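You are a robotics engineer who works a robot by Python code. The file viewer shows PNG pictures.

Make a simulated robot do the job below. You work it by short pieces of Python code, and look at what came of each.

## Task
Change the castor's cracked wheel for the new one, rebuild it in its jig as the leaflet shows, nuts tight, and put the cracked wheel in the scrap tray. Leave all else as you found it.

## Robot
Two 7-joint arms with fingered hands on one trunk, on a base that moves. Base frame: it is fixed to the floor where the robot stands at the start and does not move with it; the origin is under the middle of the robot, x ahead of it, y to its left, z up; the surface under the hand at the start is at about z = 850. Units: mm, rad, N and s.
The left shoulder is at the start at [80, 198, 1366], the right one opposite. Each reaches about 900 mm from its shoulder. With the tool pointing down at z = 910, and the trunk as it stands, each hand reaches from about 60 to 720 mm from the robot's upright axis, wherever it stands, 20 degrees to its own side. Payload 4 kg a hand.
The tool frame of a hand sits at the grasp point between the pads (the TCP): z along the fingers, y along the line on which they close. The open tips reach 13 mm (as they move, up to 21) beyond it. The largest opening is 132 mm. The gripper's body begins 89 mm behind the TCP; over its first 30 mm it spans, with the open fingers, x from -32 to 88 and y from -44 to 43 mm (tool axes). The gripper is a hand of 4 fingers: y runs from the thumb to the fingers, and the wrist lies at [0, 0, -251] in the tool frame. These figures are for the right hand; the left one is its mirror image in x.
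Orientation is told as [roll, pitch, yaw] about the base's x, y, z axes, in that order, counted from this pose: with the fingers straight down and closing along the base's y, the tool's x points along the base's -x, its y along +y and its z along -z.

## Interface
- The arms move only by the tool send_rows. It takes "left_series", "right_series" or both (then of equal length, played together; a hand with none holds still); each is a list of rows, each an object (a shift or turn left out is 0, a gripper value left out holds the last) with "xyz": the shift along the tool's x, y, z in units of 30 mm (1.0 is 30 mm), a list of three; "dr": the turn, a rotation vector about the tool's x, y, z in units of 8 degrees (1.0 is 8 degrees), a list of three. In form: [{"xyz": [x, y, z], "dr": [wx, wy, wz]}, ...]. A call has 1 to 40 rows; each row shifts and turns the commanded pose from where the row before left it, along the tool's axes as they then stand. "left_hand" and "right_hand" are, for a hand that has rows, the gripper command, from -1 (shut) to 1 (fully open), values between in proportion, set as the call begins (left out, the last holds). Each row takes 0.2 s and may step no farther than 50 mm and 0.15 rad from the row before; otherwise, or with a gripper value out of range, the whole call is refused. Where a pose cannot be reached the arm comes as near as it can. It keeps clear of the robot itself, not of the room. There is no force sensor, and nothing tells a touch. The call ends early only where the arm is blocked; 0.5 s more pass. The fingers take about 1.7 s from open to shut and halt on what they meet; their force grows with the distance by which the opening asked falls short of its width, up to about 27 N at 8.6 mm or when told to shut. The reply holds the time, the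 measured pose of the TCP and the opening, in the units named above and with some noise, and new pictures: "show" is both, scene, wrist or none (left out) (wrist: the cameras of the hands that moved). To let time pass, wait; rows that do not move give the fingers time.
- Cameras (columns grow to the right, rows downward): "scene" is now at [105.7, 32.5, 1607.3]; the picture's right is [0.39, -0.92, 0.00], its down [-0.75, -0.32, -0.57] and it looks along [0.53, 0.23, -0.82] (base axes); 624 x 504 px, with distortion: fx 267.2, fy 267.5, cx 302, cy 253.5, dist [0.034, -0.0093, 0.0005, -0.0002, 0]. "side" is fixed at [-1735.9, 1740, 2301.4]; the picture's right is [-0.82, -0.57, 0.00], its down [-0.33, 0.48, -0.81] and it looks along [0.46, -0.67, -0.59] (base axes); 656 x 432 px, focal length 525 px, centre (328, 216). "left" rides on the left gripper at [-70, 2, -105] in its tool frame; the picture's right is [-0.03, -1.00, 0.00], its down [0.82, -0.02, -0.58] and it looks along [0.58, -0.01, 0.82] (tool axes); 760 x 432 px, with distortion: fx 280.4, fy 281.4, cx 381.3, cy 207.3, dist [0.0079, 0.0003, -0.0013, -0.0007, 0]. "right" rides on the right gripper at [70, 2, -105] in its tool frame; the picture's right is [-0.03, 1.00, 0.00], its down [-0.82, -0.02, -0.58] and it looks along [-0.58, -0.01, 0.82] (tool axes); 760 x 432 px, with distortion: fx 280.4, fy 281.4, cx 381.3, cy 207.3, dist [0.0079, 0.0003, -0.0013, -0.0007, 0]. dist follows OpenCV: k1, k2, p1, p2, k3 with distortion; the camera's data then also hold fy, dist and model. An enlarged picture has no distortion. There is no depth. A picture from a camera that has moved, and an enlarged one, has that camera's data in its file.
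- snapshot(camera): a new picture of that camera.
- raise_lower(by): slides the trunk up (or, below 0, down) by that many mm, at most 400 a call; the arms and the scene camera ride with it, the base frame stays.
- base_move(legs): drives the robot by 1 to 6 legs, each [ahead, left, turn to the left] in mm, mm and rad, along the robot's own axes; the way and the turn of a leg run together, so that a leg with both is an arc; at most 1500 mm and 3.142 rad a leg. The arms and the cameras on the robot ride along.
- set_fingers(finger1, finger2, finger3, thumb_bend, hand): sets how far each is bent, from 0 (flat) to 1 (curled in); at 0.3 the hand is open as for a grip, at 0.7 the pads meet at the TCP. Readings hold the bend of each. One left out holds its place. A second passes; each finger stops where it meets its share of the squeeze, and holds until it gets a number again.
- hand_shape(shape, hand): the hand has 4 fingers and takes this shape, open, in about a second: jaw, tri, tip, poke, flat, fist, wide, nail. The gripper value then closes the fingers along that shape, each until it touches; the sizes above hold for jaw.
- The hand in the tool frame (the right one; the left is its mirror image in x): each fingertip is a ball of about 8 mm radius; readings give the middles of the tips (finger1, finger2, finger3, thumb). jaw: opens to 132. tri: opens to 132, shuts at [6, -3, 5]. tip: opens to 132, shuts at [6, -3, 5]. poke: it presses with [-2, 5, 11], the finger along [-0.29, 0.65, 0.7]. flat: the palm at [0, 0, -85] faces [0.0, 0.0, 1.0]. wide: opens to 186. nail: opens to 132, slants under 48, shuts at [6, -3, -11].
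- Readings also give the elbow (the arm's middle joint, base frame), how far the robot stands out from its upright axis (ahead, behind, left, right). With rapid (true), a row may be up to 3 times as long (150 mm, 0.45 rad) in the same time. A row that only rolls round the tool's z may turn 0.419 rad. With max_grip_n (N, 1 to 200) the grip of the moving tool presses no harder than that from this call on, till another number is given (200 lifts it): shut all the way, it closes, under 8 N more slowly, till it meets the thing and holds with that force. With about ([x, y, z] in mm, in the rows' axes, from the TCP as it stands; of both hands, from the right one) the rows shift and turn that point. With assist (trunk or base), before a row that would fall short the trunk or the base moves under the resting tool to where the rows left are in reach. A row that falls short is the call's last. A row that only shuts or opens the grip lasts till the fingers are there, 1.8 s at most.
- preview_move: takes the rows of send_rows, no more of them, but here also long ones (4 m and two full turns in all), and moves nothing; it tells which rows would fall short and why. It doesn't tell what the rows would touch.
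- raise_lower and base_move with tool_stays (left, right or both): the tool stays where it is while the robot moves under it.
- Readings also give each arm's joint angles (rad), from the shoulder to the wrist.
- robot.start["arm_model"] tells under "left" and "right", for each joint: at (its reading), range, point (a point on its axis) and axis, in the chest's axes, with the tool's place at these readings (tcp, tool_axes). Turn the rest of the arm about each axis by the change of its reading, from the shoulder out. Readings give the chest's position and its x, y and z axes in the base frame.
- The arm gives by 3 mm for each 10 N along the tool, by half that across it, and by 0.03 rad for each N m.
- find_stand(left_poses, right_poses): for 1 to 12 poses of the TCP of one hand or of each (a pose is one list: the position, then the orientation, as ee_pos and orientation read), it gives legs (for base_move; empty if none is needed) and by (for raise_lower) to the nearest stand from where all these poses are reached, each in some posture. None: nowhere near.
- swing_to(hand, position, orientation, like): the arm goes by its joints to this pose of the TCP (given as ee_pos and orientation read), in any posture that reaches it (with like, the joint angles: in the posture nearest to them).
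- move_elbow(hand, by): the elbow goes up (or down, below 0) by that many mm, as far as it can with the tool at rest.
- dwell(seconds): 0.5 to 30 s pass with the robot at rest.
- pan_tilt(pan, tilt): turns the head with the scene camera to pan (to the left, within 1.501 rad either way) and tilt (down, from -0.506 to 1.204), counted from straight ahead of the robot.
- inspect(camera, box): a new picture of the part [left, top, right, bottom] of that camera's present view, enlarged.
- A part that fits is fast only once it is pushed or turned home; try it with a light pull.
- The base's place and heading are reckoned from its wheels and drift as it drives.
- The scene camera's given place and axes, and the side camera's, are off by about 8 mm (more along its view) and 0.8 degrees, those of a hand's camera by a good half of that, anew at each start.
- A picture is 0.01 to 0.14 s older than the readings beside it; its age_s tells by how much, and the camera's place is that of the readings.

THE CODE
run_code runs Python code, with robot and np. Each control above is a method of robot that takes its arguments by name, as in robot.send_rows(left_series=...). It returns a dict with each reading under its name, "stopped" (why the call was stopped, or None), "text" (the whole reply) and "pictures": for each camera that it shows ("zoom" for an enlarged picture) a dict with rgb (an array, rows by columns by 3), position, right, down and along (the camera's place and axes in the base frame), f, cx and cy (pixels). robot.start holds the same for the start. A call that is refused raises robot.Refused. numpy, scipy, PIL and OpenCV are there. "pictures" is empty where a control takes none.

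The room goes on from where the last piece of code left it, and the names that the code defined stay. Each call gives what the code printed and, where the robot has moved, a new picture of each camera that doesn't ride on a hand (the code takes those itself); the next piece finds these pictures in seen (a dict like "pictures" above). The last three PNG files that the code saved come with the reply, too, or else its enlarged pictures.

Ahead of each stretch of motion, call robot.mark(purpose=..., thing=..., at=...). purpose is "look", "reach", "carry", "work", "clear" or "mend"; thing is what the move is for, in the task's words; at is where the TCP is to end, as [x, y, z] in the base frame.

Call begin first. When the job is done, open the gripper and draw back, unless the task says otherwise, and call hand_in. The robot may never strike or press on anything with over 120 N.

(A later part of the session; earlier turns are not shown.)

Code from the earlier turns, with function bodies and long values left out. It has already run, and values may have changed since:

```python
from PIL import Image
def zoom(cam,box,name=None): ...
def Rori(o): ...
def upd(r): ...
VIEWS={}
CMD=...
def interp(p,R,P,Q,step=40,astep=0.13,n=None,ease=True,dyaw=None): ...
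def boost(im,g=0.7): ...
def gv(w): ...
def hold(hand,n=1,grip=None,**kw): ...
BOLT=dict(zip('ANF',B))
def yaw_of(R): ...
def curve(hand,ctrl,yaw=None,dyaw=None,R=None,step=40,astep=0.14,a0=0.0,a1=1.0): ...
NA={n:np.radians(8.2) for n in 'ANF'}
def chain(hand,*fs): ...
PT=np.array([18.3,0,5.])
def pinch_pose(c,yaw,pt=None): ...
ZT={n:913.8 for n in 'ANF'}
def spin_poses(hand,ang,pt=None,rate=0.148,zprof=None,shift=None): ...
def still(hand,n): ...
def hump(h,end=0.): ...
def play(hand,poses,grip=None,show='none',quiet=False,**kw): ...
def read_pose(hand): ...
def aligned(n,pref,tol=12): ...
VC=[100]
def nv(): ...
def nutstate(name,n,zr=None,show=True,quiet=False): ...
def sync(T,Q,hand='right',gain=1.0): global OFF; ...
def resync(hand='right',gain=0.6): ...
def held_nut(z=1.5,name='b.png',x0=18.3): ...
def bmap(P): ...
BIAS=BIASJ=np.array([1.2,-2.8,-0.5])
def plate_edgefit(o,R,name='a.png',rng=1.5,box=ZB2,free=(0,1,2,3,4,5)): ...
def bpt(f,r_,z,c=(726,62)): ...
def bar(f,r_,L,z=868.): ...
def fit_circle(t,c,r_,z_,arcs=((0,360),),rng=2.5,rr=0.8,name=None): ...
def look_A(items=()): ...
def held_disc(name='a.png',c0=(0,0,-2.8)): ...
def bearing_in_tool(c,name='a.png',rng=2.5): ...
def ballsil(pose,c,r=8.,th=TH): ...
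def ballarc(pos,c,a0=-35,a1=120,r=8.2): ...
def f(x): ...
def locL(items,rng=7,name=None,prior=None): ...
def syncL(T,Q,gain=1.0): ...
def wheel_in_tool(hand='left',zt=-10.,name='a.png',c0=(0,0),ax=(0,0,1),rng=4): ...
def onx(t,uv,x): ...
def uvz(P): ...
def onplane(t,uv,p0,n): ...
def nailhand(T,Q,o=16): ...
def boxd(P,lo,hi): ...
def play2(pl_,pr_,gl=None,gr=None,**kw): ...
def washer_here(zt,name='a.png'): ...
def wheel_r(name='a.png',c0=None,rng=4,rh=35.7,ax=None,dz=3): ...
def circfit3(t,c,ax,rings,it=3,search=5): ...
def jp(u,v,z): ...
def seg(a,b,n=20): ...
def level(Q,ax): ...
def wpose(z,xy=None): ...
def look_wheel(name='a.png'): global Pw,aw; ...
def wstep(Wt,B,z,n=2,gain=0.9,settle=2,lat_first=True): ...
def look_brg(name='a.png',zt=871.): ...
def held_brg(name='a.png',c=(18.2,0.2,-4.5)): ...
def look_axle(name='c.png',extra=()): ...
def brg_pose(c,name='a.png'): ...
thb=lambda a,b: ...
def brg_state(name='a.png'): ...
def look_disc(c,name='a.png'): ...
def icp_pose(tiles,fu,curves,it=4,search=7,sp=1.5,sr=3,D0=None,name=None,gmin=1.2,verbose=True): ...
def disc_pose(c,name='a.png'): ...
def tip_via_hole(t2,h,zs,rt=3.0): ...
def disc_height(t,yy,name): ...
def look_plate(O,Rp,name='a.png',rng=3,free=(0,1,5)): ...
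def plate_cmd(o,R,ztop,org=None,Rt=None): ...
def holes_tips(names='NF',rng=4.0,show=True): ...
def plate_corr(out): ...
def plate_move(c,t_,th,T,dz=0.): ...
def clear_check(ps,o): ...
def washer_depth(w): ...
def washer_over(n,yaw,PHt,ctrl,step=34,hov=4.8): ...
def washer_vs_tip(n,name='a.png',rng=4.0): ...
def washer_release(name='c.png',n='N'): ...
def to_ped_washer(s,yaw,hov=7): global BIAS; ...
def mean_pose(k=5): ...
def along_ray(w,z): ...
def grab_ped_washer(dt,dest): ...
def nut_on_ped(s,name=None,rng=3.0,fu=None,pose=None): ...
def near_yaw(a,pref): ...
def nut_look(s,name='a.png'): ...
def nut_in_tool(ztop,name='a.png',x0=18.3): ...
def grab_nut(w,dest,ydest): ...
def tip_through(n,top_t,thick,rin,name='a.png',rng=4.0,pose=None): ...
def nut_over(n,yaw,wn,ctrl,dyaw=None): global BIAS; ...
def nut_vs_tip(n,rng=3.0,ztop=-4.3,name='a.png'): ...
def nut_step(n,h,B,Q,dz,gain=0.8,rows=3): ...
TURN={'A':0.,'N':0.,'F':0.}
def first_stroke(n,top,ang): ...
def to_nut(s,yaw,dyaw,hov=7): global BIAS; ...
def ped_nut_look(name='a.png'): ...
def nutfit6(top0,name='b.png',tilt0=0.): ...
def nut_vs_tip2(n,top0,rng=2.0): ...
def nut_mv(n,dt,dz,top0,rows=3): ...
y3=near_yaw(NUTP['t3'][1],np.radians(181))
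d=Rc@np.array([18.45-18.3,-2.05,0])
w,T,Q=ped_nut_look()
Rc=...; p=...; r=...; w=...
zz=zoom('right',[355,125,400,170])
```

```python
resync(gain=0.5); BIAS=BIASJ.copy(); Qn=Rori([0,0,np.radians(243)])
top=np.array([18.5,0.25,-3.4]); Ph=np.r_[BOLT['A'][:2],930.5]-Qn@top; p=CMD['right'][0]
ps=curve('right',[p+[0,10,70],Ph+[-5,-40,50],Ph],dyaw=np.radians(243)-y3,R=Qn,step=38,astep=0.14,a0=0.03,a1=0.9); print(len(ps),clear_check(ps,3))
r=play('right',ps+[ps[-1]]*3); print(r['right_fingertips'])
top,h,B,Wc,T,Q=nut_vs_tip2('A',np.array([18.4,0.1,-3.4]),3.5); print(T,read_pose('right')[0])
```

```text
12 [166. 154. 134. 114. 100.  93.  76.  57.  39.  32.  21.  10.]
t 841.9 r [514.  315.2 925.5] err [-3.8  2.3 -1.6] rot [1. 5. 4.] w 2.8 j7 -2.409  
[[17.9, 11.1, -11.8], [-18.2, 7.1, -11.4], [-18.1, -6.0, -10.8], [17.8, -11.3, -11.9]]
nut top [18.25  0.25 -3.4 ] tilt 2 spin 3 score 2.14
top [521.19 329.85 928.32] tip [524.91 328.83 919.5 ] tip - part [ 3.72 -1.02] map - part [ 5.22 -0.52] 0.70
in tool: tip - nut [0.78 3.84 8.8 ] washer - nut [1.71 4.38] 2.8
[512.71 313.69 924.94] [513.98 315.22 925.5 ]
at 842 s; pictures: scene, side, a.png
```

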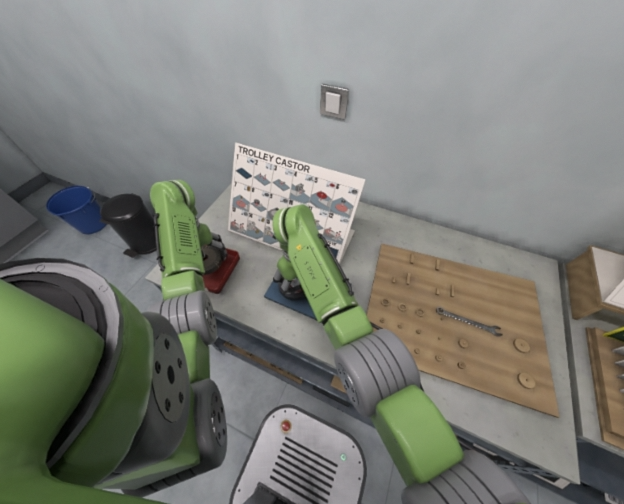

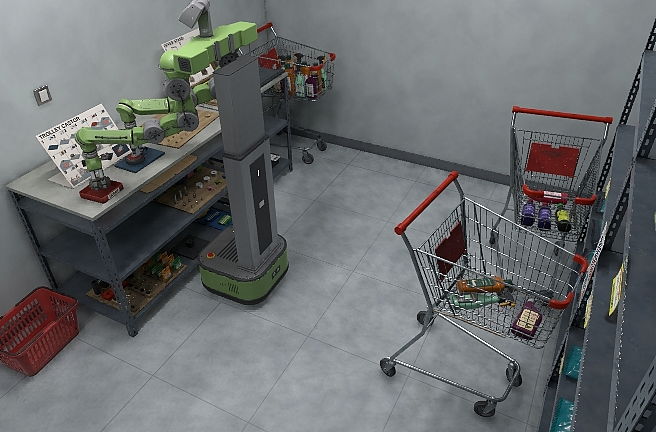

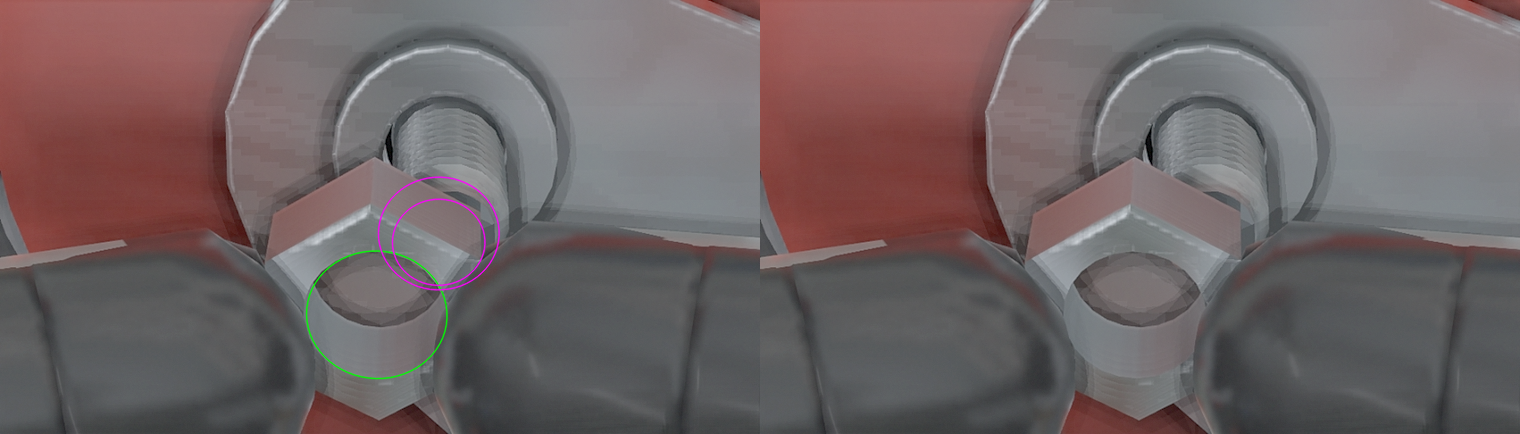

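```python
top,h,B,Wc,T,Q=nut_mv('A',[1.6,4.5],0.0,top); print(T,read_pose('right')[0])
```

```text
t 842.5 r [520.6 315.4 927.2] err [-1.9  3.1  0.1] rot [-0.  6.  4.] w 2.8 j7 -2.414  
[17.9, 11.1, -11.8] [17.8, -11.3, -11.9]
nut top [18.25  0.25 -3.4 ] tilt 2 spin 3 score 1.88
top [528.91 329.4  929.43] tip [526.41 329.23 919.5 ] tip - part [-2.5  -0.17] map - part [-2.5  -0.07] 1.44
in tool: tip - nut [-1.26 -2.09  9.95] washer - nut [-1.11 -2.19] 2.8
[520.42 313.24 926.06] [520.58 315.42 927.2 ]
at 843 s; pictures: scene, side, a.png
```

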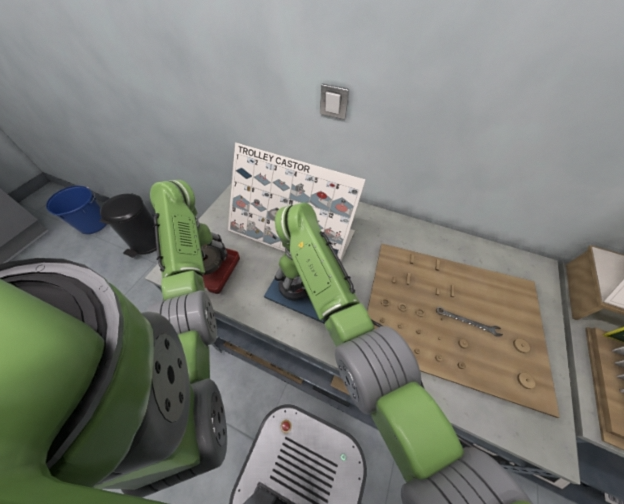

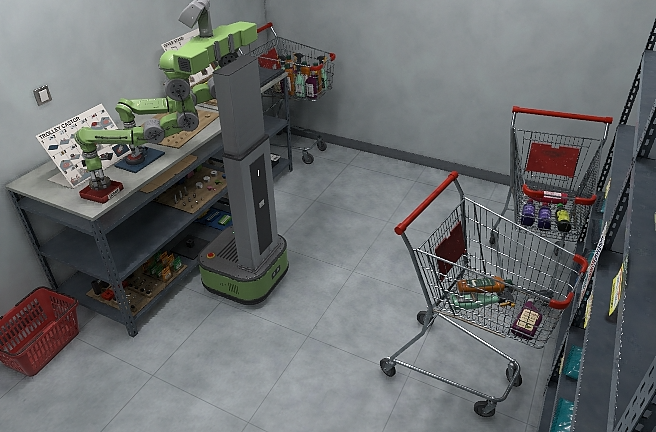

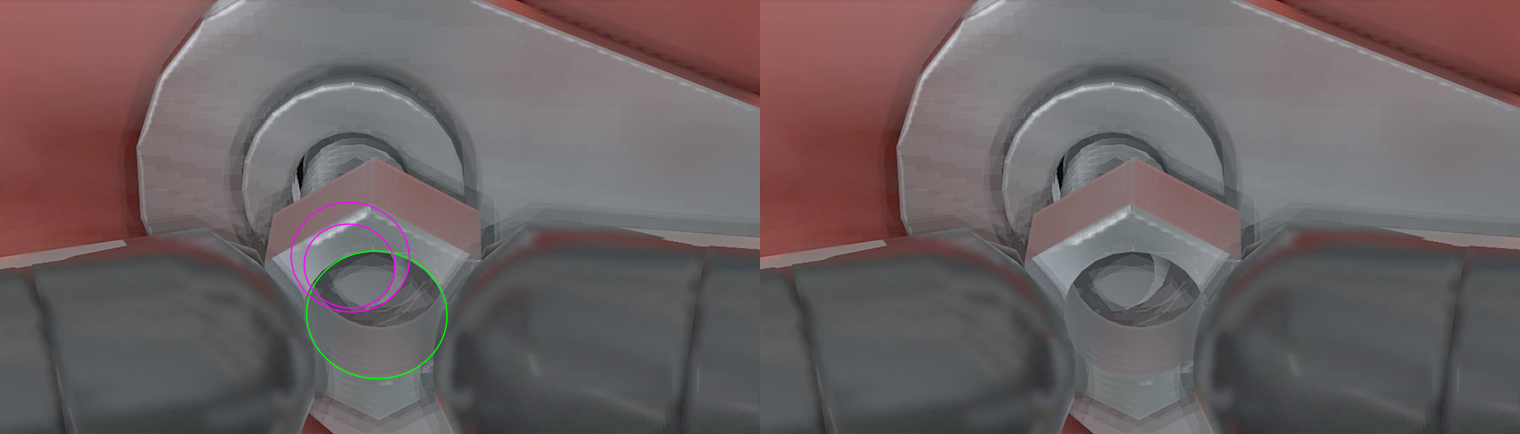

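```python
top,h,B,Wc,T,Q=nut_mv('A',[-0.7,-1.4],2.0,top); print(T,read_pose('right')[0])
```

```text
t 843.3 r [519.5 313.4 923.5] err [-1.5  1.1 -1.6] rot [1. 4. 4.] w 2.8 j7 -2.41  
[17.9, 11.1, -11.8] [17.8, -11.3, -11.9]
nut top [18.25  0.1  -3.4 ] tilt 2 spin 0 score 2.02
top [527.16 327.3  926.39] tip [526.71 328.23 919.5 ] tip - part [-0.46  0.93] map - part [-0.76  2.03] 1.37
in tool: tip - nut [ 0.64 -0.79  6.89] washer - nut [ 0.84 -1.47] 2.8
[518.79 311.08 923.03] [519.48 313.42 923.5 ]
at 843 s; pictures: scene, side, a.png
```

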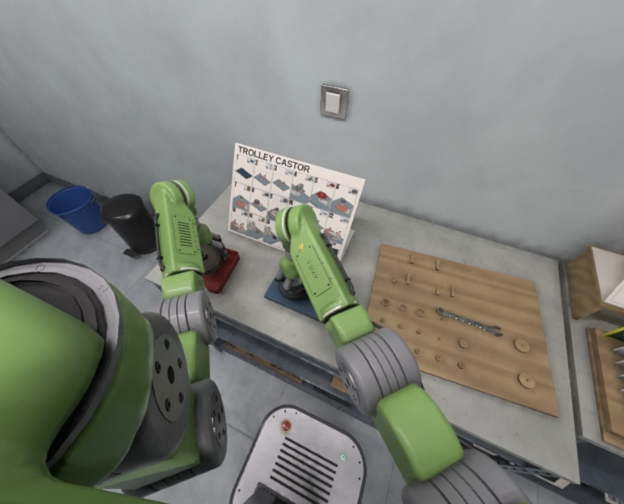

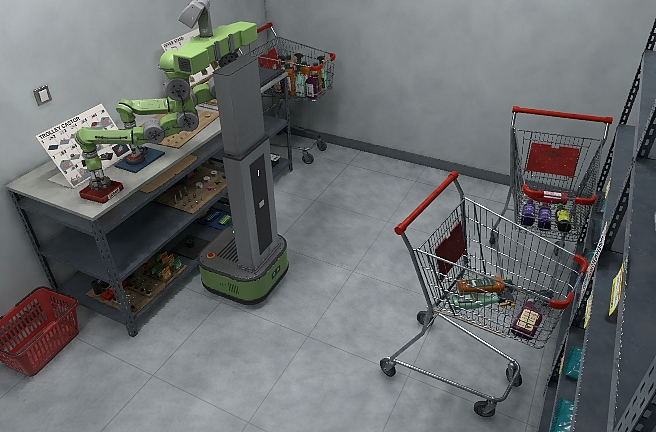

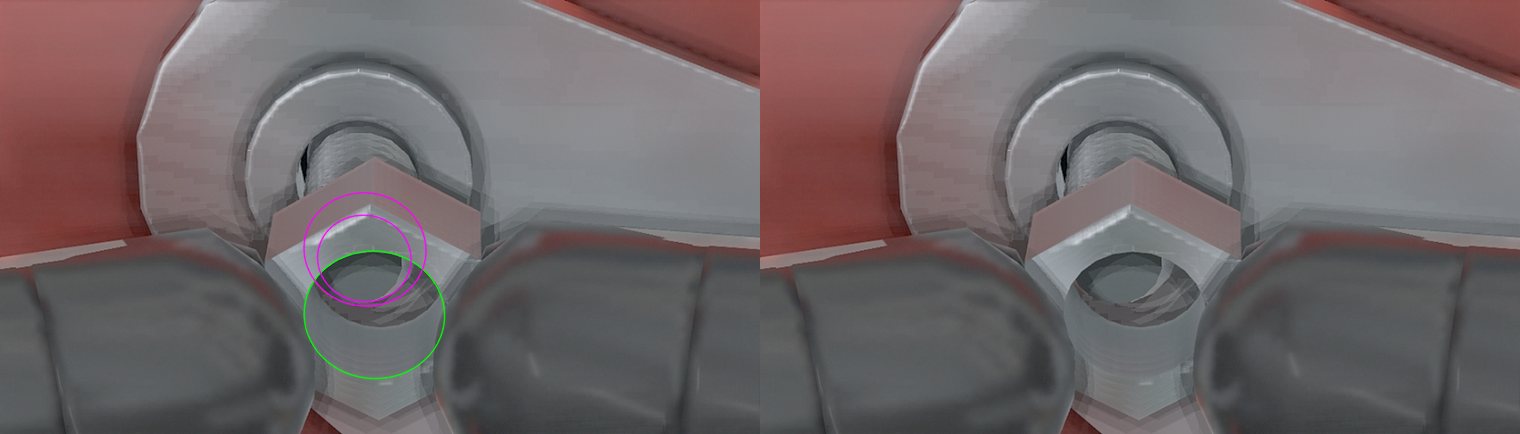

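```python
top,h,B,Wc,T,Q=nut_mv('A',[0.2,-0.7],1.2,top); print(T,read_pose('right')[0])
```

```text
t 844.0 r [519.9 312.6 922.5] err [-0.5 -0.2 -1.4] rot [1. 5. 4.] w 2.4 j7 -2.409  
[17.9, 11.1, -11.8] [17.8, -11.3, -11.9]
nut top [18.25  0.1  -3.4 ] tilt 2 spin 0 score 2.01
top [526.39 328.02 925.1 ] tip [525.51 328.83 919.5 ] tip - part [-0.88  0.81] map - part [0.02 1.31] 1.39
in tool: tip - nut [ 0.33 -1.12  5.61] washer - nut [ 0.69 -1.35] 2.8
[518.07 311.78 921.7 ] [519.88 312.62 922.5 ]
at 844 s; pictures: scene, side, a.png
```

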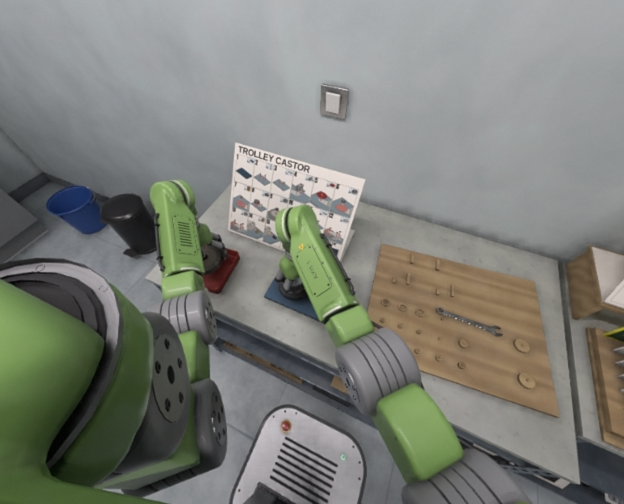

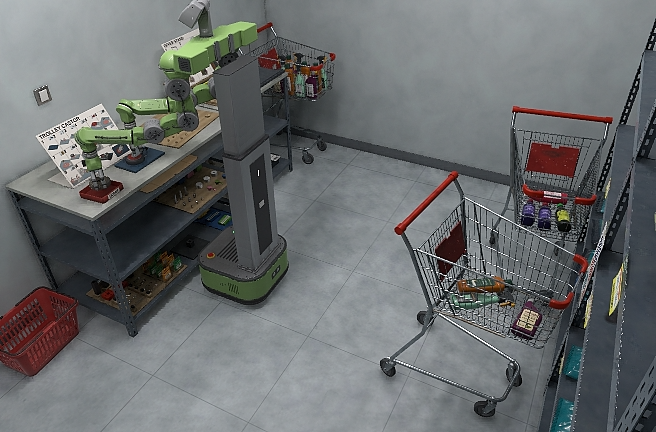

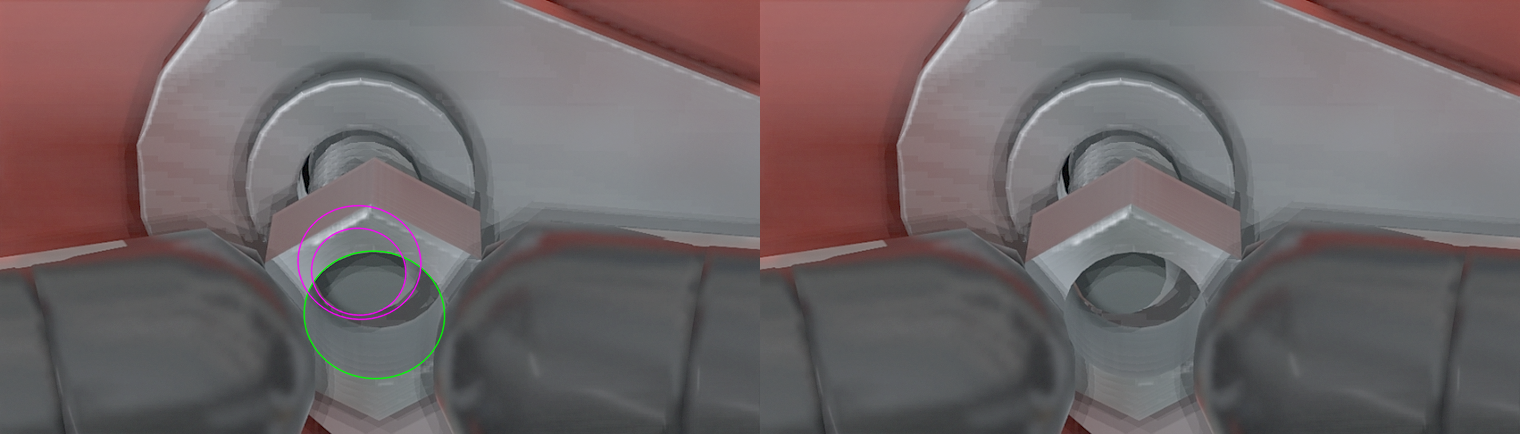

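```python
top,h,B,Wc,T,Q=nut_mv('A',[0.1,-0.9],0.4,top); print(T,read_pose('right')[0])
```

```text
t 844.8 r [518.7 313.  922. ] err [-1.  -0.3 -1.5] rot [1. 5. 4.] w 2.4 j7 -2.407  
[17.9, 11.1, -11.8] [17.8, -11.3, -11.9]
nut top [18.25  0.1  -3.4 ] tilt 2 spin 0 score 2.11
top [525.25 329.16 924.76] tip [525.11 328.93 919.5 ] tip - part [-0.14 -0.22] map - part [1.16 0.18] 1.27
in tool: tip - nut [-0.26  0.    5.26] washer - nut [ 0.96 -0.05] 2.8
[516.88 312.94 921.37] [518.68 313.02 922.  ]
at 845 s; pictures: scene, side, a.png
```

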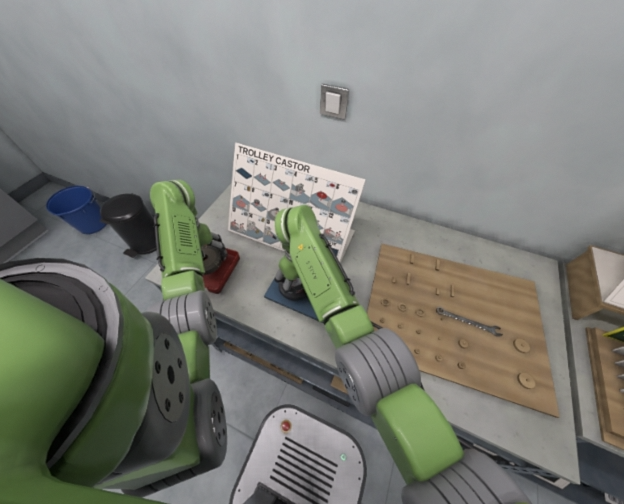

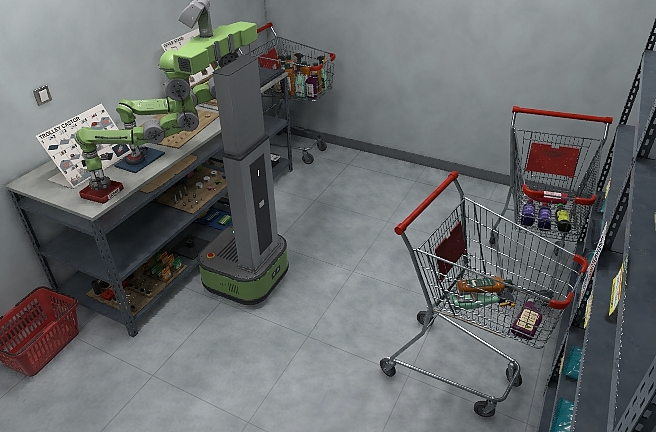

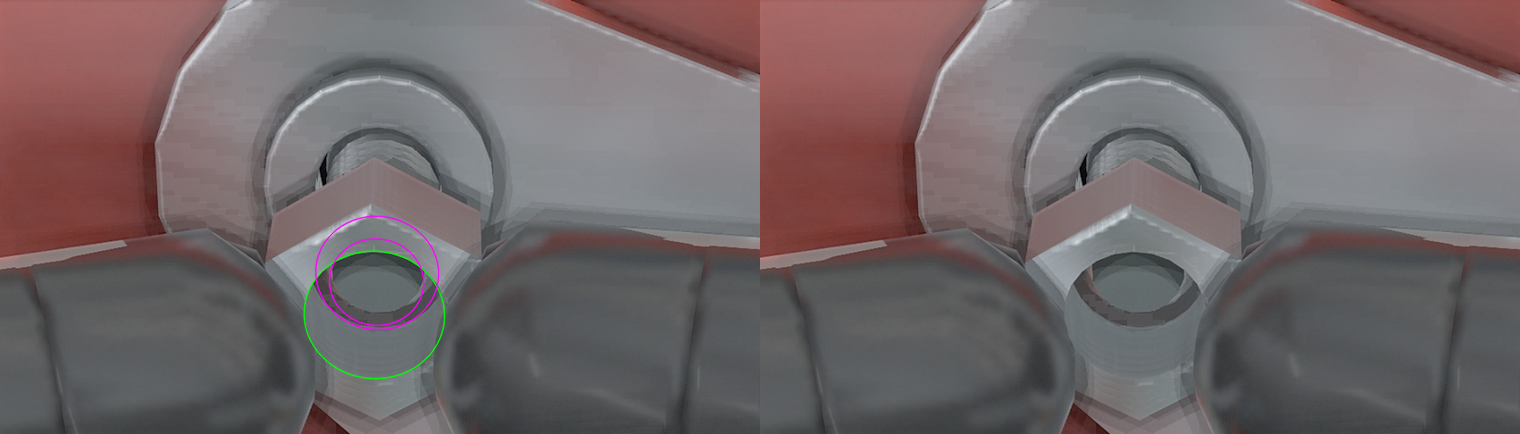

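```python
top,h,B,Wc,T,Q=nut_mv('A',[0.3,0.0],2.2,top); print(T,read_pose('right')[0])
```

```text
t 845.5 r [519.9 314.1 920. ] err [ 0.1  0.5 -1.3] rot [1. 5. 4.] w 2.4 j7 -2.403  
[17.9, 11.1, -11.8] [17.8, -11.3, -11.9]
nut top [18.25  0.1  -3.4 ] tilt 0 spin 0 score 1.93
top [526.33 328.89 923.17] tip [525.71 329.03 919.5 ] tip - part [-0.62  0.14] map - part [0.08 0.44] 1.41
in tool: tip - nut [-0.15 -0.59  3.68] washer - nut [ 0.21 -0.77] 2.8
[518.01 312.64 919.79] [519.88 314.12 920.  ]
at 846 s; pictures: scene, side, a.png
```

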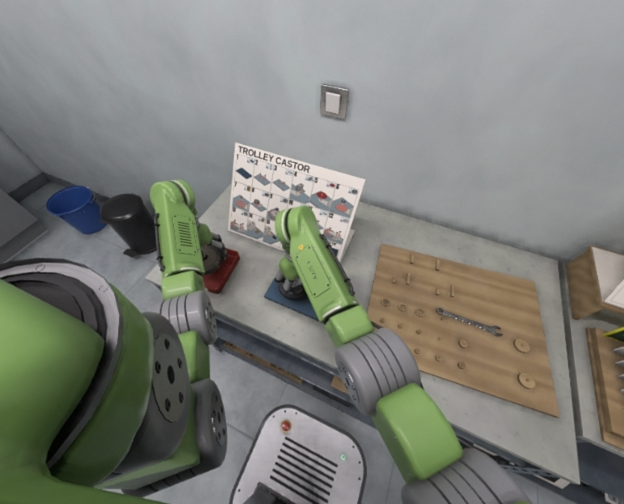

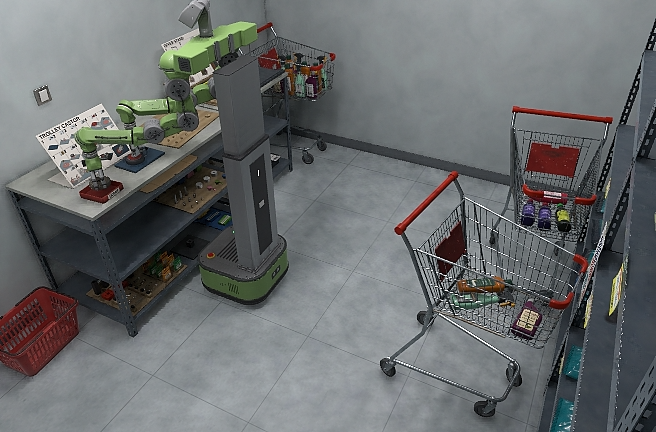

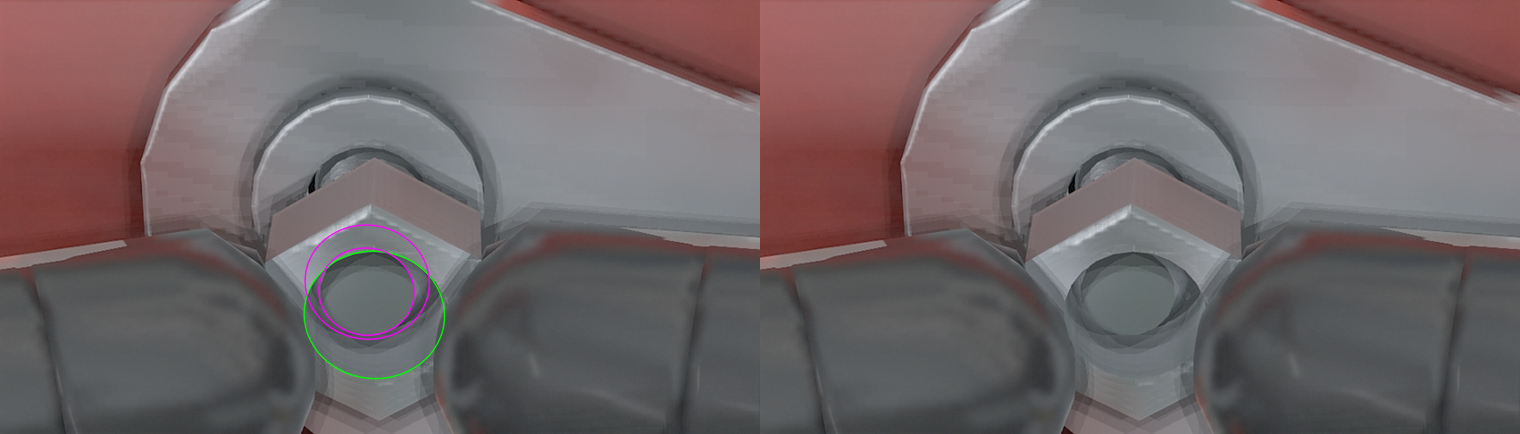

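```python
top,h,B,Wc,T,Q=nut_mv('A',[0.0,-0.55],2.3,top); print(T,read_pose('right')[0])
```

```text
t 846.6 r [519.2 314.8 917.1] err [-0.1  1.  -1.9] rot [1. 5. 4.] w 0.7 j7 -2.396  
[17.8, 7.6, -12.3] [18.0, -9.4, -12.3]
nut top [17.35 -0.05 -3.4 ] tilt 2 spin 0 score 1.79
top [525.49 328.38 920.64] tip [526.61 327.33 919.5 ] tip - part [ 1.12 -1.05] map - part [0.92 0.95] 1.02
in tool: tip - nut [-0.43  1.48  1.13] washer - nut [ 0.35 -0.14] 2.8
[517.68 312.88 917.26] [519.18 314.82 917.1 ]
at 847 s; pictures: scene, side, a.png
```

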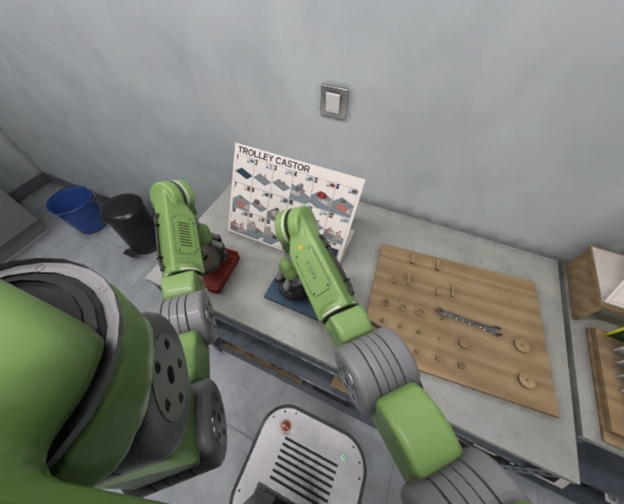

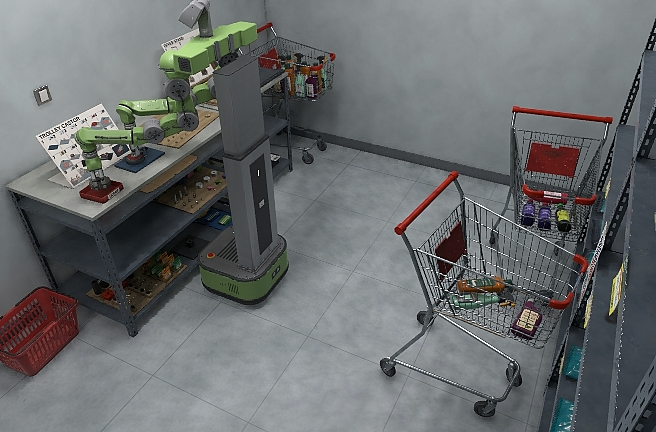

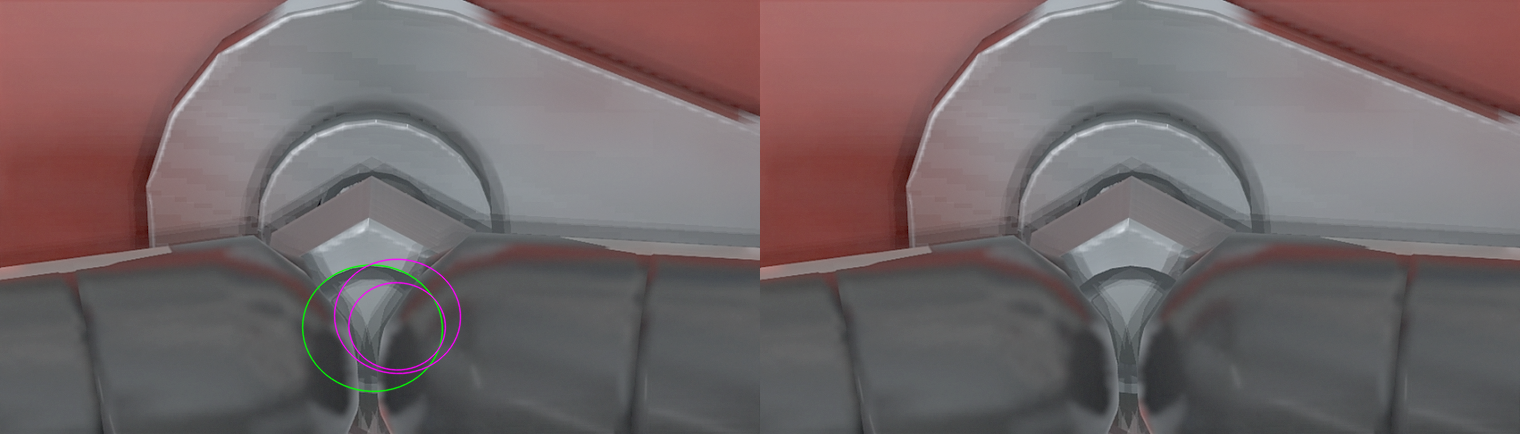

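```python
p,Rc=CMD['right']; d=Rc@np.array([-0.7,-0.1,0]); d[2]=-2.3
robot.mark(purpose='mend',thing='nut',at=list(p+d))
r=play('right',[(p,Rc)]*3+[(p+d*0.5,Rc),(p+d,Rc),(p+d,Rc)],grip=gv(15),max_grip_n=9); print(r['right_fingertips'])
ZT['A']=920.2
T,Q=nutstate(nv(),'A',zr=np.arange(917.5,922,.15)); print(T,read_pose('right')[0],np.degrees(yaw_of(Q)))
```

```text
t 848.5 r [519.2 314.3 916.3] err [ 0.3  1.  -0.4] rot [1. 5. 4.] w 14.6 j7 -2.396  
[[18.6, 15.2, -10.9], [-18.6, 14.9, -9.6], [-17.6, -16.1, -11.6], [18.0, -14.9, -11.6]]
w222 TCP [518.61 312.94 915.71] off [-0.29 -0.35 -0.99] bias [ 1.23 -1.24 -1.29] res [('bA', 2.3, [-0.2, -0.2])]
hex score 2.4 angle 2 top 921.35 nut centre in tool [18.1 -0.5 -2.4] found [2.3]
[518.61 312.94 915.71] [519.18 314.32 916.3 ] -116.81545760054128
at 849 s; pictures: scene, side, a.png
```

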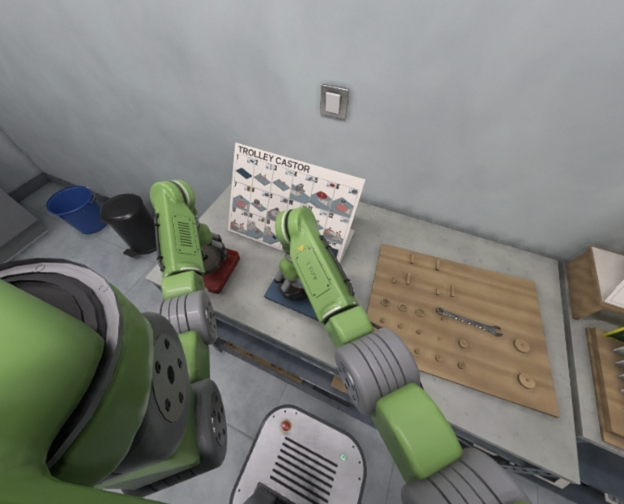

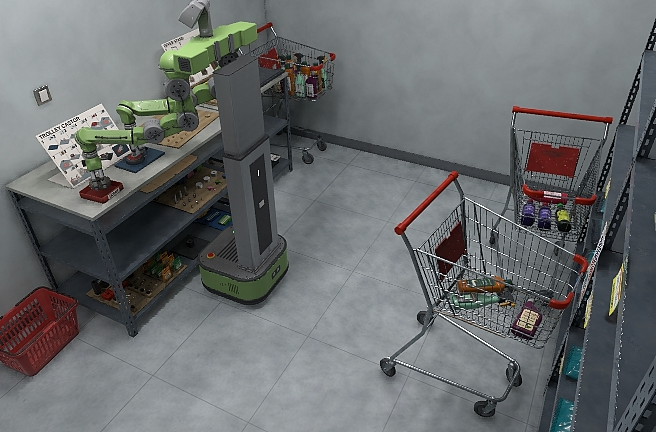

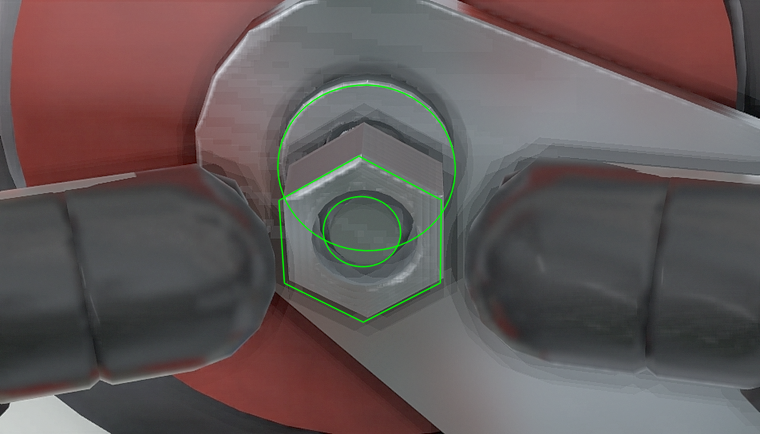

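```python
r=hold('right',1,grip=-1,max_grip_n=3); print(r['right_fingertips'])
tp,bt,tl=nutfit6(np.array([18.2,-0.2,-4.8]),'b.png')
```

```text
t 849.6 r [519.4 314.2 916.3] err [ 0.5  0.9 -0.4] rot [1. 5. 4.] w 4.3 j7 -2.396  
[[18.1, 11.5, -10.4], [-18.1, 6.0, -11.1], [-18.0, -7.1, -11.3], [17.6, -11.9, -11.8]]
nut top [18.2  -0.65 -4.8 ] tilt -2 spin 0 score 1.87
at 850 s; pictures: scene, side, b.png
```

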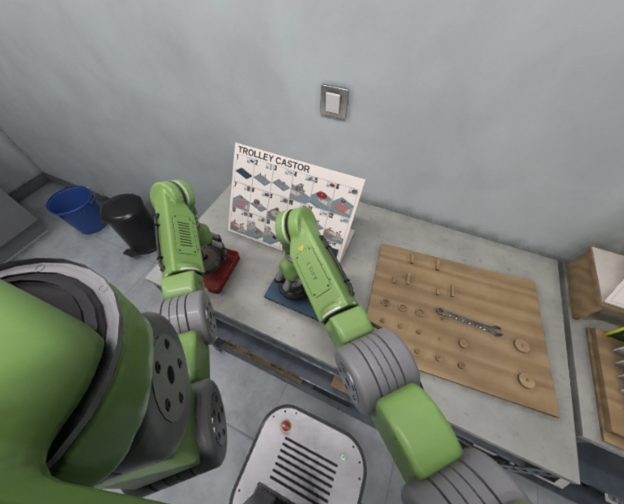

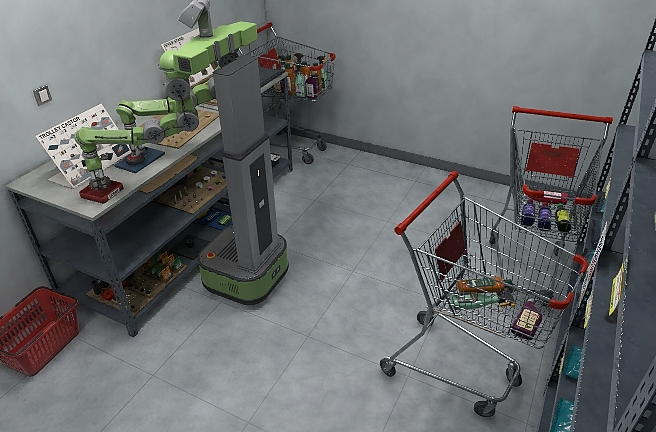

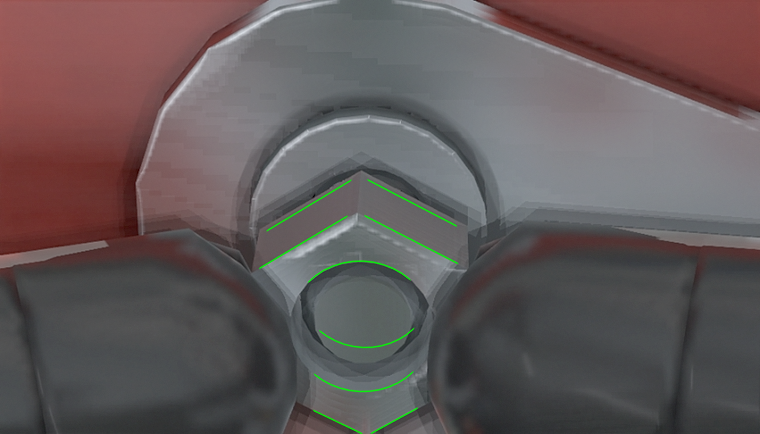

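```python
TURN['A']=0.
T,Q=first_stroke('A',np.array([18.1,-0.5,-4.8]),np.radians(290)); print(T,read_pose('right')[0],TURN,ZT)
```

```text
t 854.5 r [537.4 317.7 915.6] err [-2.   1.   0.2] rot [-2.  2. -6.] w 4.0 j7 2.557  
[[18.1, 11.5, -10.4], [-18.1, 5.7, -12.1], [-18.2, -6.5, -12.1], [18.2, -12.2, -9.2]]
held nut top [20.85 -0.65 -4.3 ] angle 0 score 2.0
t 856.8 r [536.7 318.4 926.5] err [-2.7  1.7 -0.9] rot [-3.  3. -1.] w 14.3 j7 2.52  
w223 TCP [536.79 317.94 926.87] off [-2.6   1.19 -0.52] bias [ 1.4 -2.1 -0.7] res [('bA', 2.3, [0.1, -0.1])]
hex score 2.7 angle 14 top 920.45 nut centre in tool [15.4  0.2  9.7] found [2.3]
[536.79 317.94 926.87] [536.68 318.42 926.5 ] {'A': np.float64(290.0), 'N': np.float64(160.0), 'F': np.float64(160.0)} {'A': np.float64(920.4499999999996), 'N': np.float64(919.5499999999997), 'F': np.float64(920.1499999999996)}
at 857 s; pictures: scene, side, b.png, a.png
```

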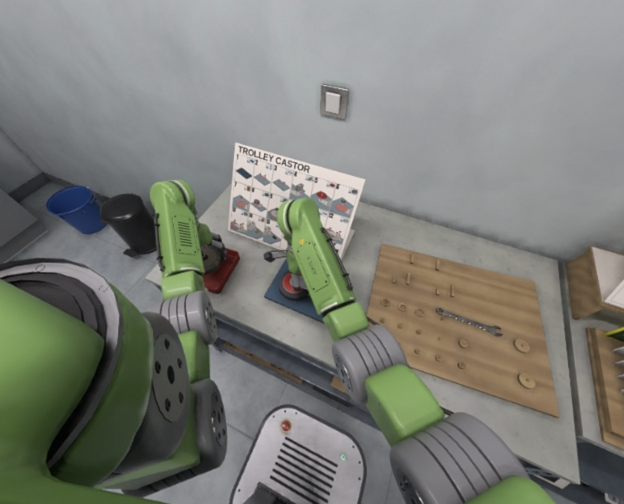

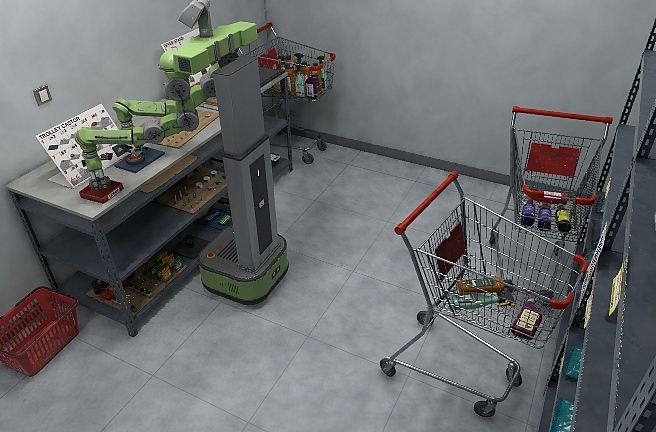

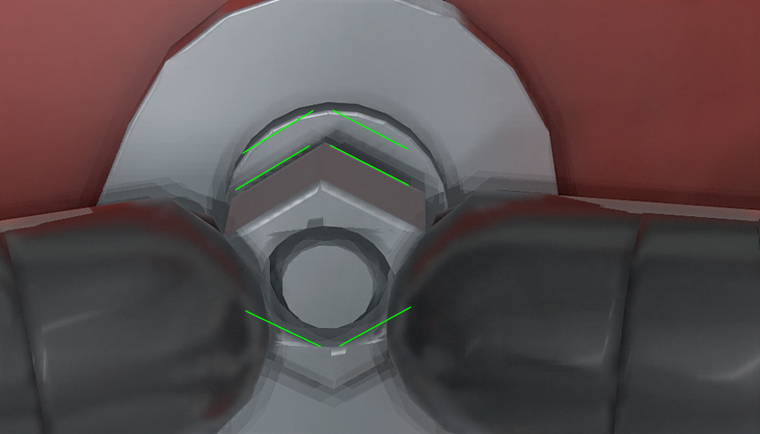

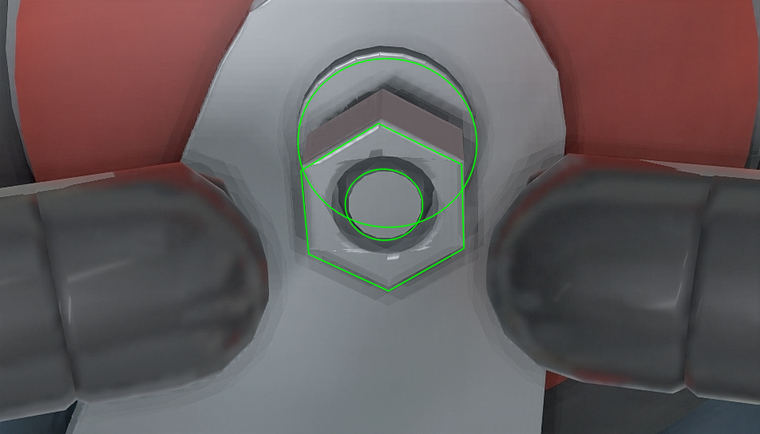

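```python
sync(T,Q,gain=0.7)
P,Qs=pinch_pose([*BOLT['A'][:2],ZT['A']-3.65],aligned('A',np.radians(250)))
robot.mark(purpose='reach',thing='nut',at=list(P))
p,Rc=CMD['right']
r=play('right',[(p+[0,0,9],Rc),(p+[0,0,17],Rc)])
r=upd(robot.hand_shape(shape='jaw',hand='right')); print(r['right_grip_width'],r['right_fingertips'],read_pose('right')[0],CMD['right'][0], r['stopped'])
print(np.degrees(aligned('A',np.radians(250))),np.degrees(yaw_of(CMD['right'][1])))
```

```text
t 857.7 r [537.8 317.9 943.6] err [ 0.2  0.3 -0.4] rot [-2.  2.  2.] w 14.3 j7 2.47  
126.9 [[17.1, 72.7, 6.4], [-18.7, 73.8, 5.0], [-18.1, -74.1, 6.0], [18.9, -70.8, 5.8]] [537.78 318.02 943.4 ] [537.57 317.58 944.03] None
253.99999999999997 -46.97344854675517
at 859 s; pictures: scene, side
```

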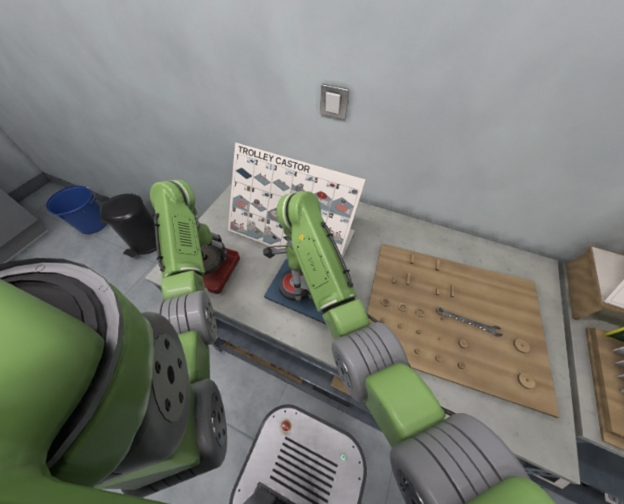

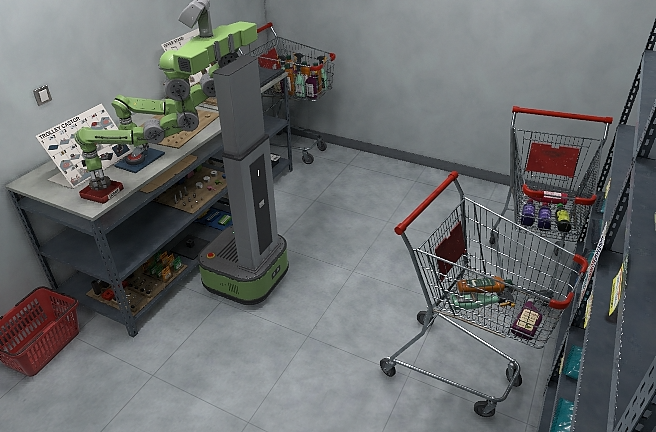

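```python
ys=aligned('A',np.radians(250)); p,Rc=CMD['right']; c=p+Rc@PT; tgt=np.array([*BOLT['A'][:2],ZT['A']-3.65+2.0])
dz=tgt[2]-c[2]
ps=spin_poses('right',ys-yaw_of(Rc),rate=0.36,zprof=lambda a:dz*np.clip((a-0.5)/0.5,0,1)*0.75,shift=np.r_[(tgt-c)[:2],0])
P,Qs=pinch_pose(tgt,ys)
r=play('right',ps+[(P,Qs)]*2,grip=gv(22),rapid=True,max_grip_n=10)
T,Q=nutstate(nv(),'A',zr=np.arange(918.5,921.2,.15)); print(T,CMD['right'][0])
```

```text
t 862.7 r [522.4 312.2 922.8] err [ 1.   0.5 -1. ] rot [-2.  5.  1.] w 22.3 j7 -2.581  
w224 TCP [521.65 311.65 921.67] off [ 0.29 -0.1  -2.13] bias [ 1.32 -1.64 -1.13] res [('bA', 2.3, [-0.1, -0.2])]
hex score 2.5 angle 15 top 919.50 nut centre in tool [18.3 -0.2  5.4] found [2.3]
[521.65 311.65 921.67] [521.36 311.74 923.8 ]
at 863 s; pictures: scene, side, a.png
```

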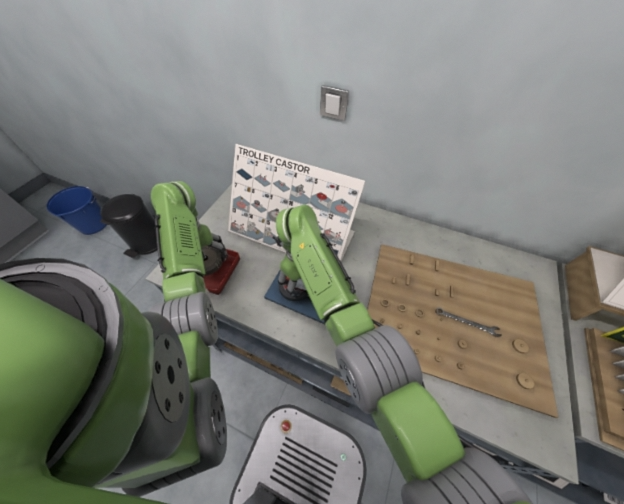

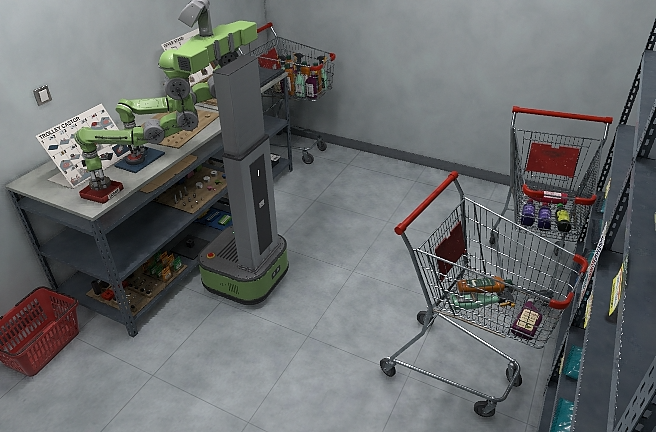

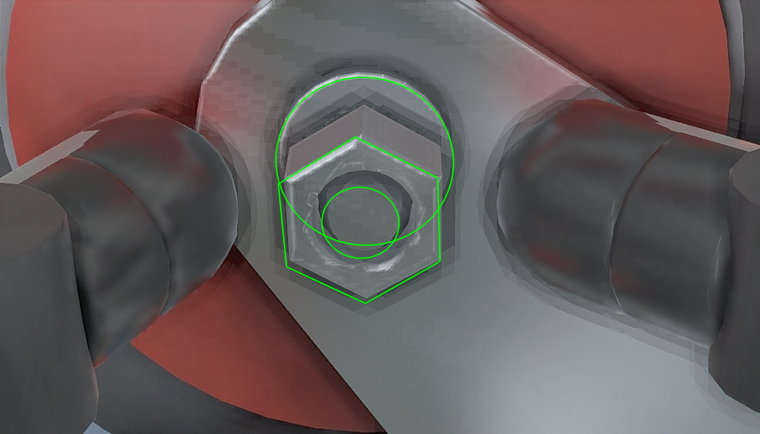

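```python
ZMIN={'A':914.7,'N':914.4,'F':914.4}
def zpin(n,zt=None): return max(ZMIN[n],(ZT[n] if zt is None else zt)-3.25-0.4)
def down_stroke(n,ystart,ang,force=8,pre=5,rate=0.3):
    z=zpin(n); z2=zpin(n,ZT[n]-1.25*ang/2/np.pi)
    P,Q=pinch_pose([*BOLT[n][:2],z],aligned(n,ystart))
    ps=chain('right',lambda:interp(*CMD['right'],P,Q,n=2),lambda:still('right',pre-2),lambda:spin_poses('right',-ang,rate=rate,zprof=lambda a:(z2-z)*a))
    r=play('right',ps,grip=-1,max_grip_n=force,rapid=True,quiet=True); tips=r['right_fingertips']
    ZT[n]-=1.25*ang/2/np.pi; NA[n]-=ang; TURN[n]+=np.degrees(ang)
    print('  stroke t %.0f'%r['time_s'],'turn %.0f'%TURN[n],'pinch',tips[0],tips[3],'err',(read_pose('right')[0]-CMD['right'][0]).round(1))
    r['lost']=(tips[0][1]-tips[3][1])<22
    return r
def unwind(n,ang,open_w=21):
    z=zpin(n); p,R=CMD['right']; c=p+R@PT
    ps=still('right',2)+spin_poses('right',ang,rate=0.36,zprof=hump(max(0.,920.5-z) if n!='A' else 1.,z-c[2]))
    return play('right',ps+[ps[-1]],grip=gv(open_w),rapid=True,quiet=True,max_grip_n=10)
def check(n,gain=0.7):
    z0=ZT[n]; a0=NA[n]; T,Q=nutstate(nv(),n,quiet=True,zr=np.arange(z0-1.2,z0+1.0,.15)); sync(T,Q,gain=gain)
    da=np.degrees((NA[n]-a0+np.pi/6)%(np.pi/3)-np.pi/6); print('    expected top %.2f, angle off by %.0f'%(z0,da)); zm=ZT[n]; ZT[n]=z0
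    return bool(VIEWS['w%d'%VC[0]]['obs']),da,zm
def screw(n,ystart,ang,k,force=8):
    for i in range(k):
        r=down_stroke(n,ystart,ang,force)
        if r['stopped'] or r['lost']: return False
        r=unwind(n,ang)
        if r['stopped']: return False
        ok,da,zm=check(n)
        if not ok or abs(da)>9: return False
    return True
sync(T,Q,gain=0.6); ZT['A']=919.9
robot.mark(purpose='work',thing='nut',at=list(CMD['right'][0]))
print(screw('A',np.radians(250),np.radians(300),1))
```

```text
stroke t 868 turn 590 pinch [17.4, 12.0, 3.7] [17.9, -11.0, 5.6] err [ 1.2 -0.4  0.3]
hex score 3.0 angle 21 top 919.11 nut centre in tool [19.3  0.2  4. ] found [2.2]
    expected top 918.86, angle off by 6
True
at 873 s; pictures: scene, side, a.png
```

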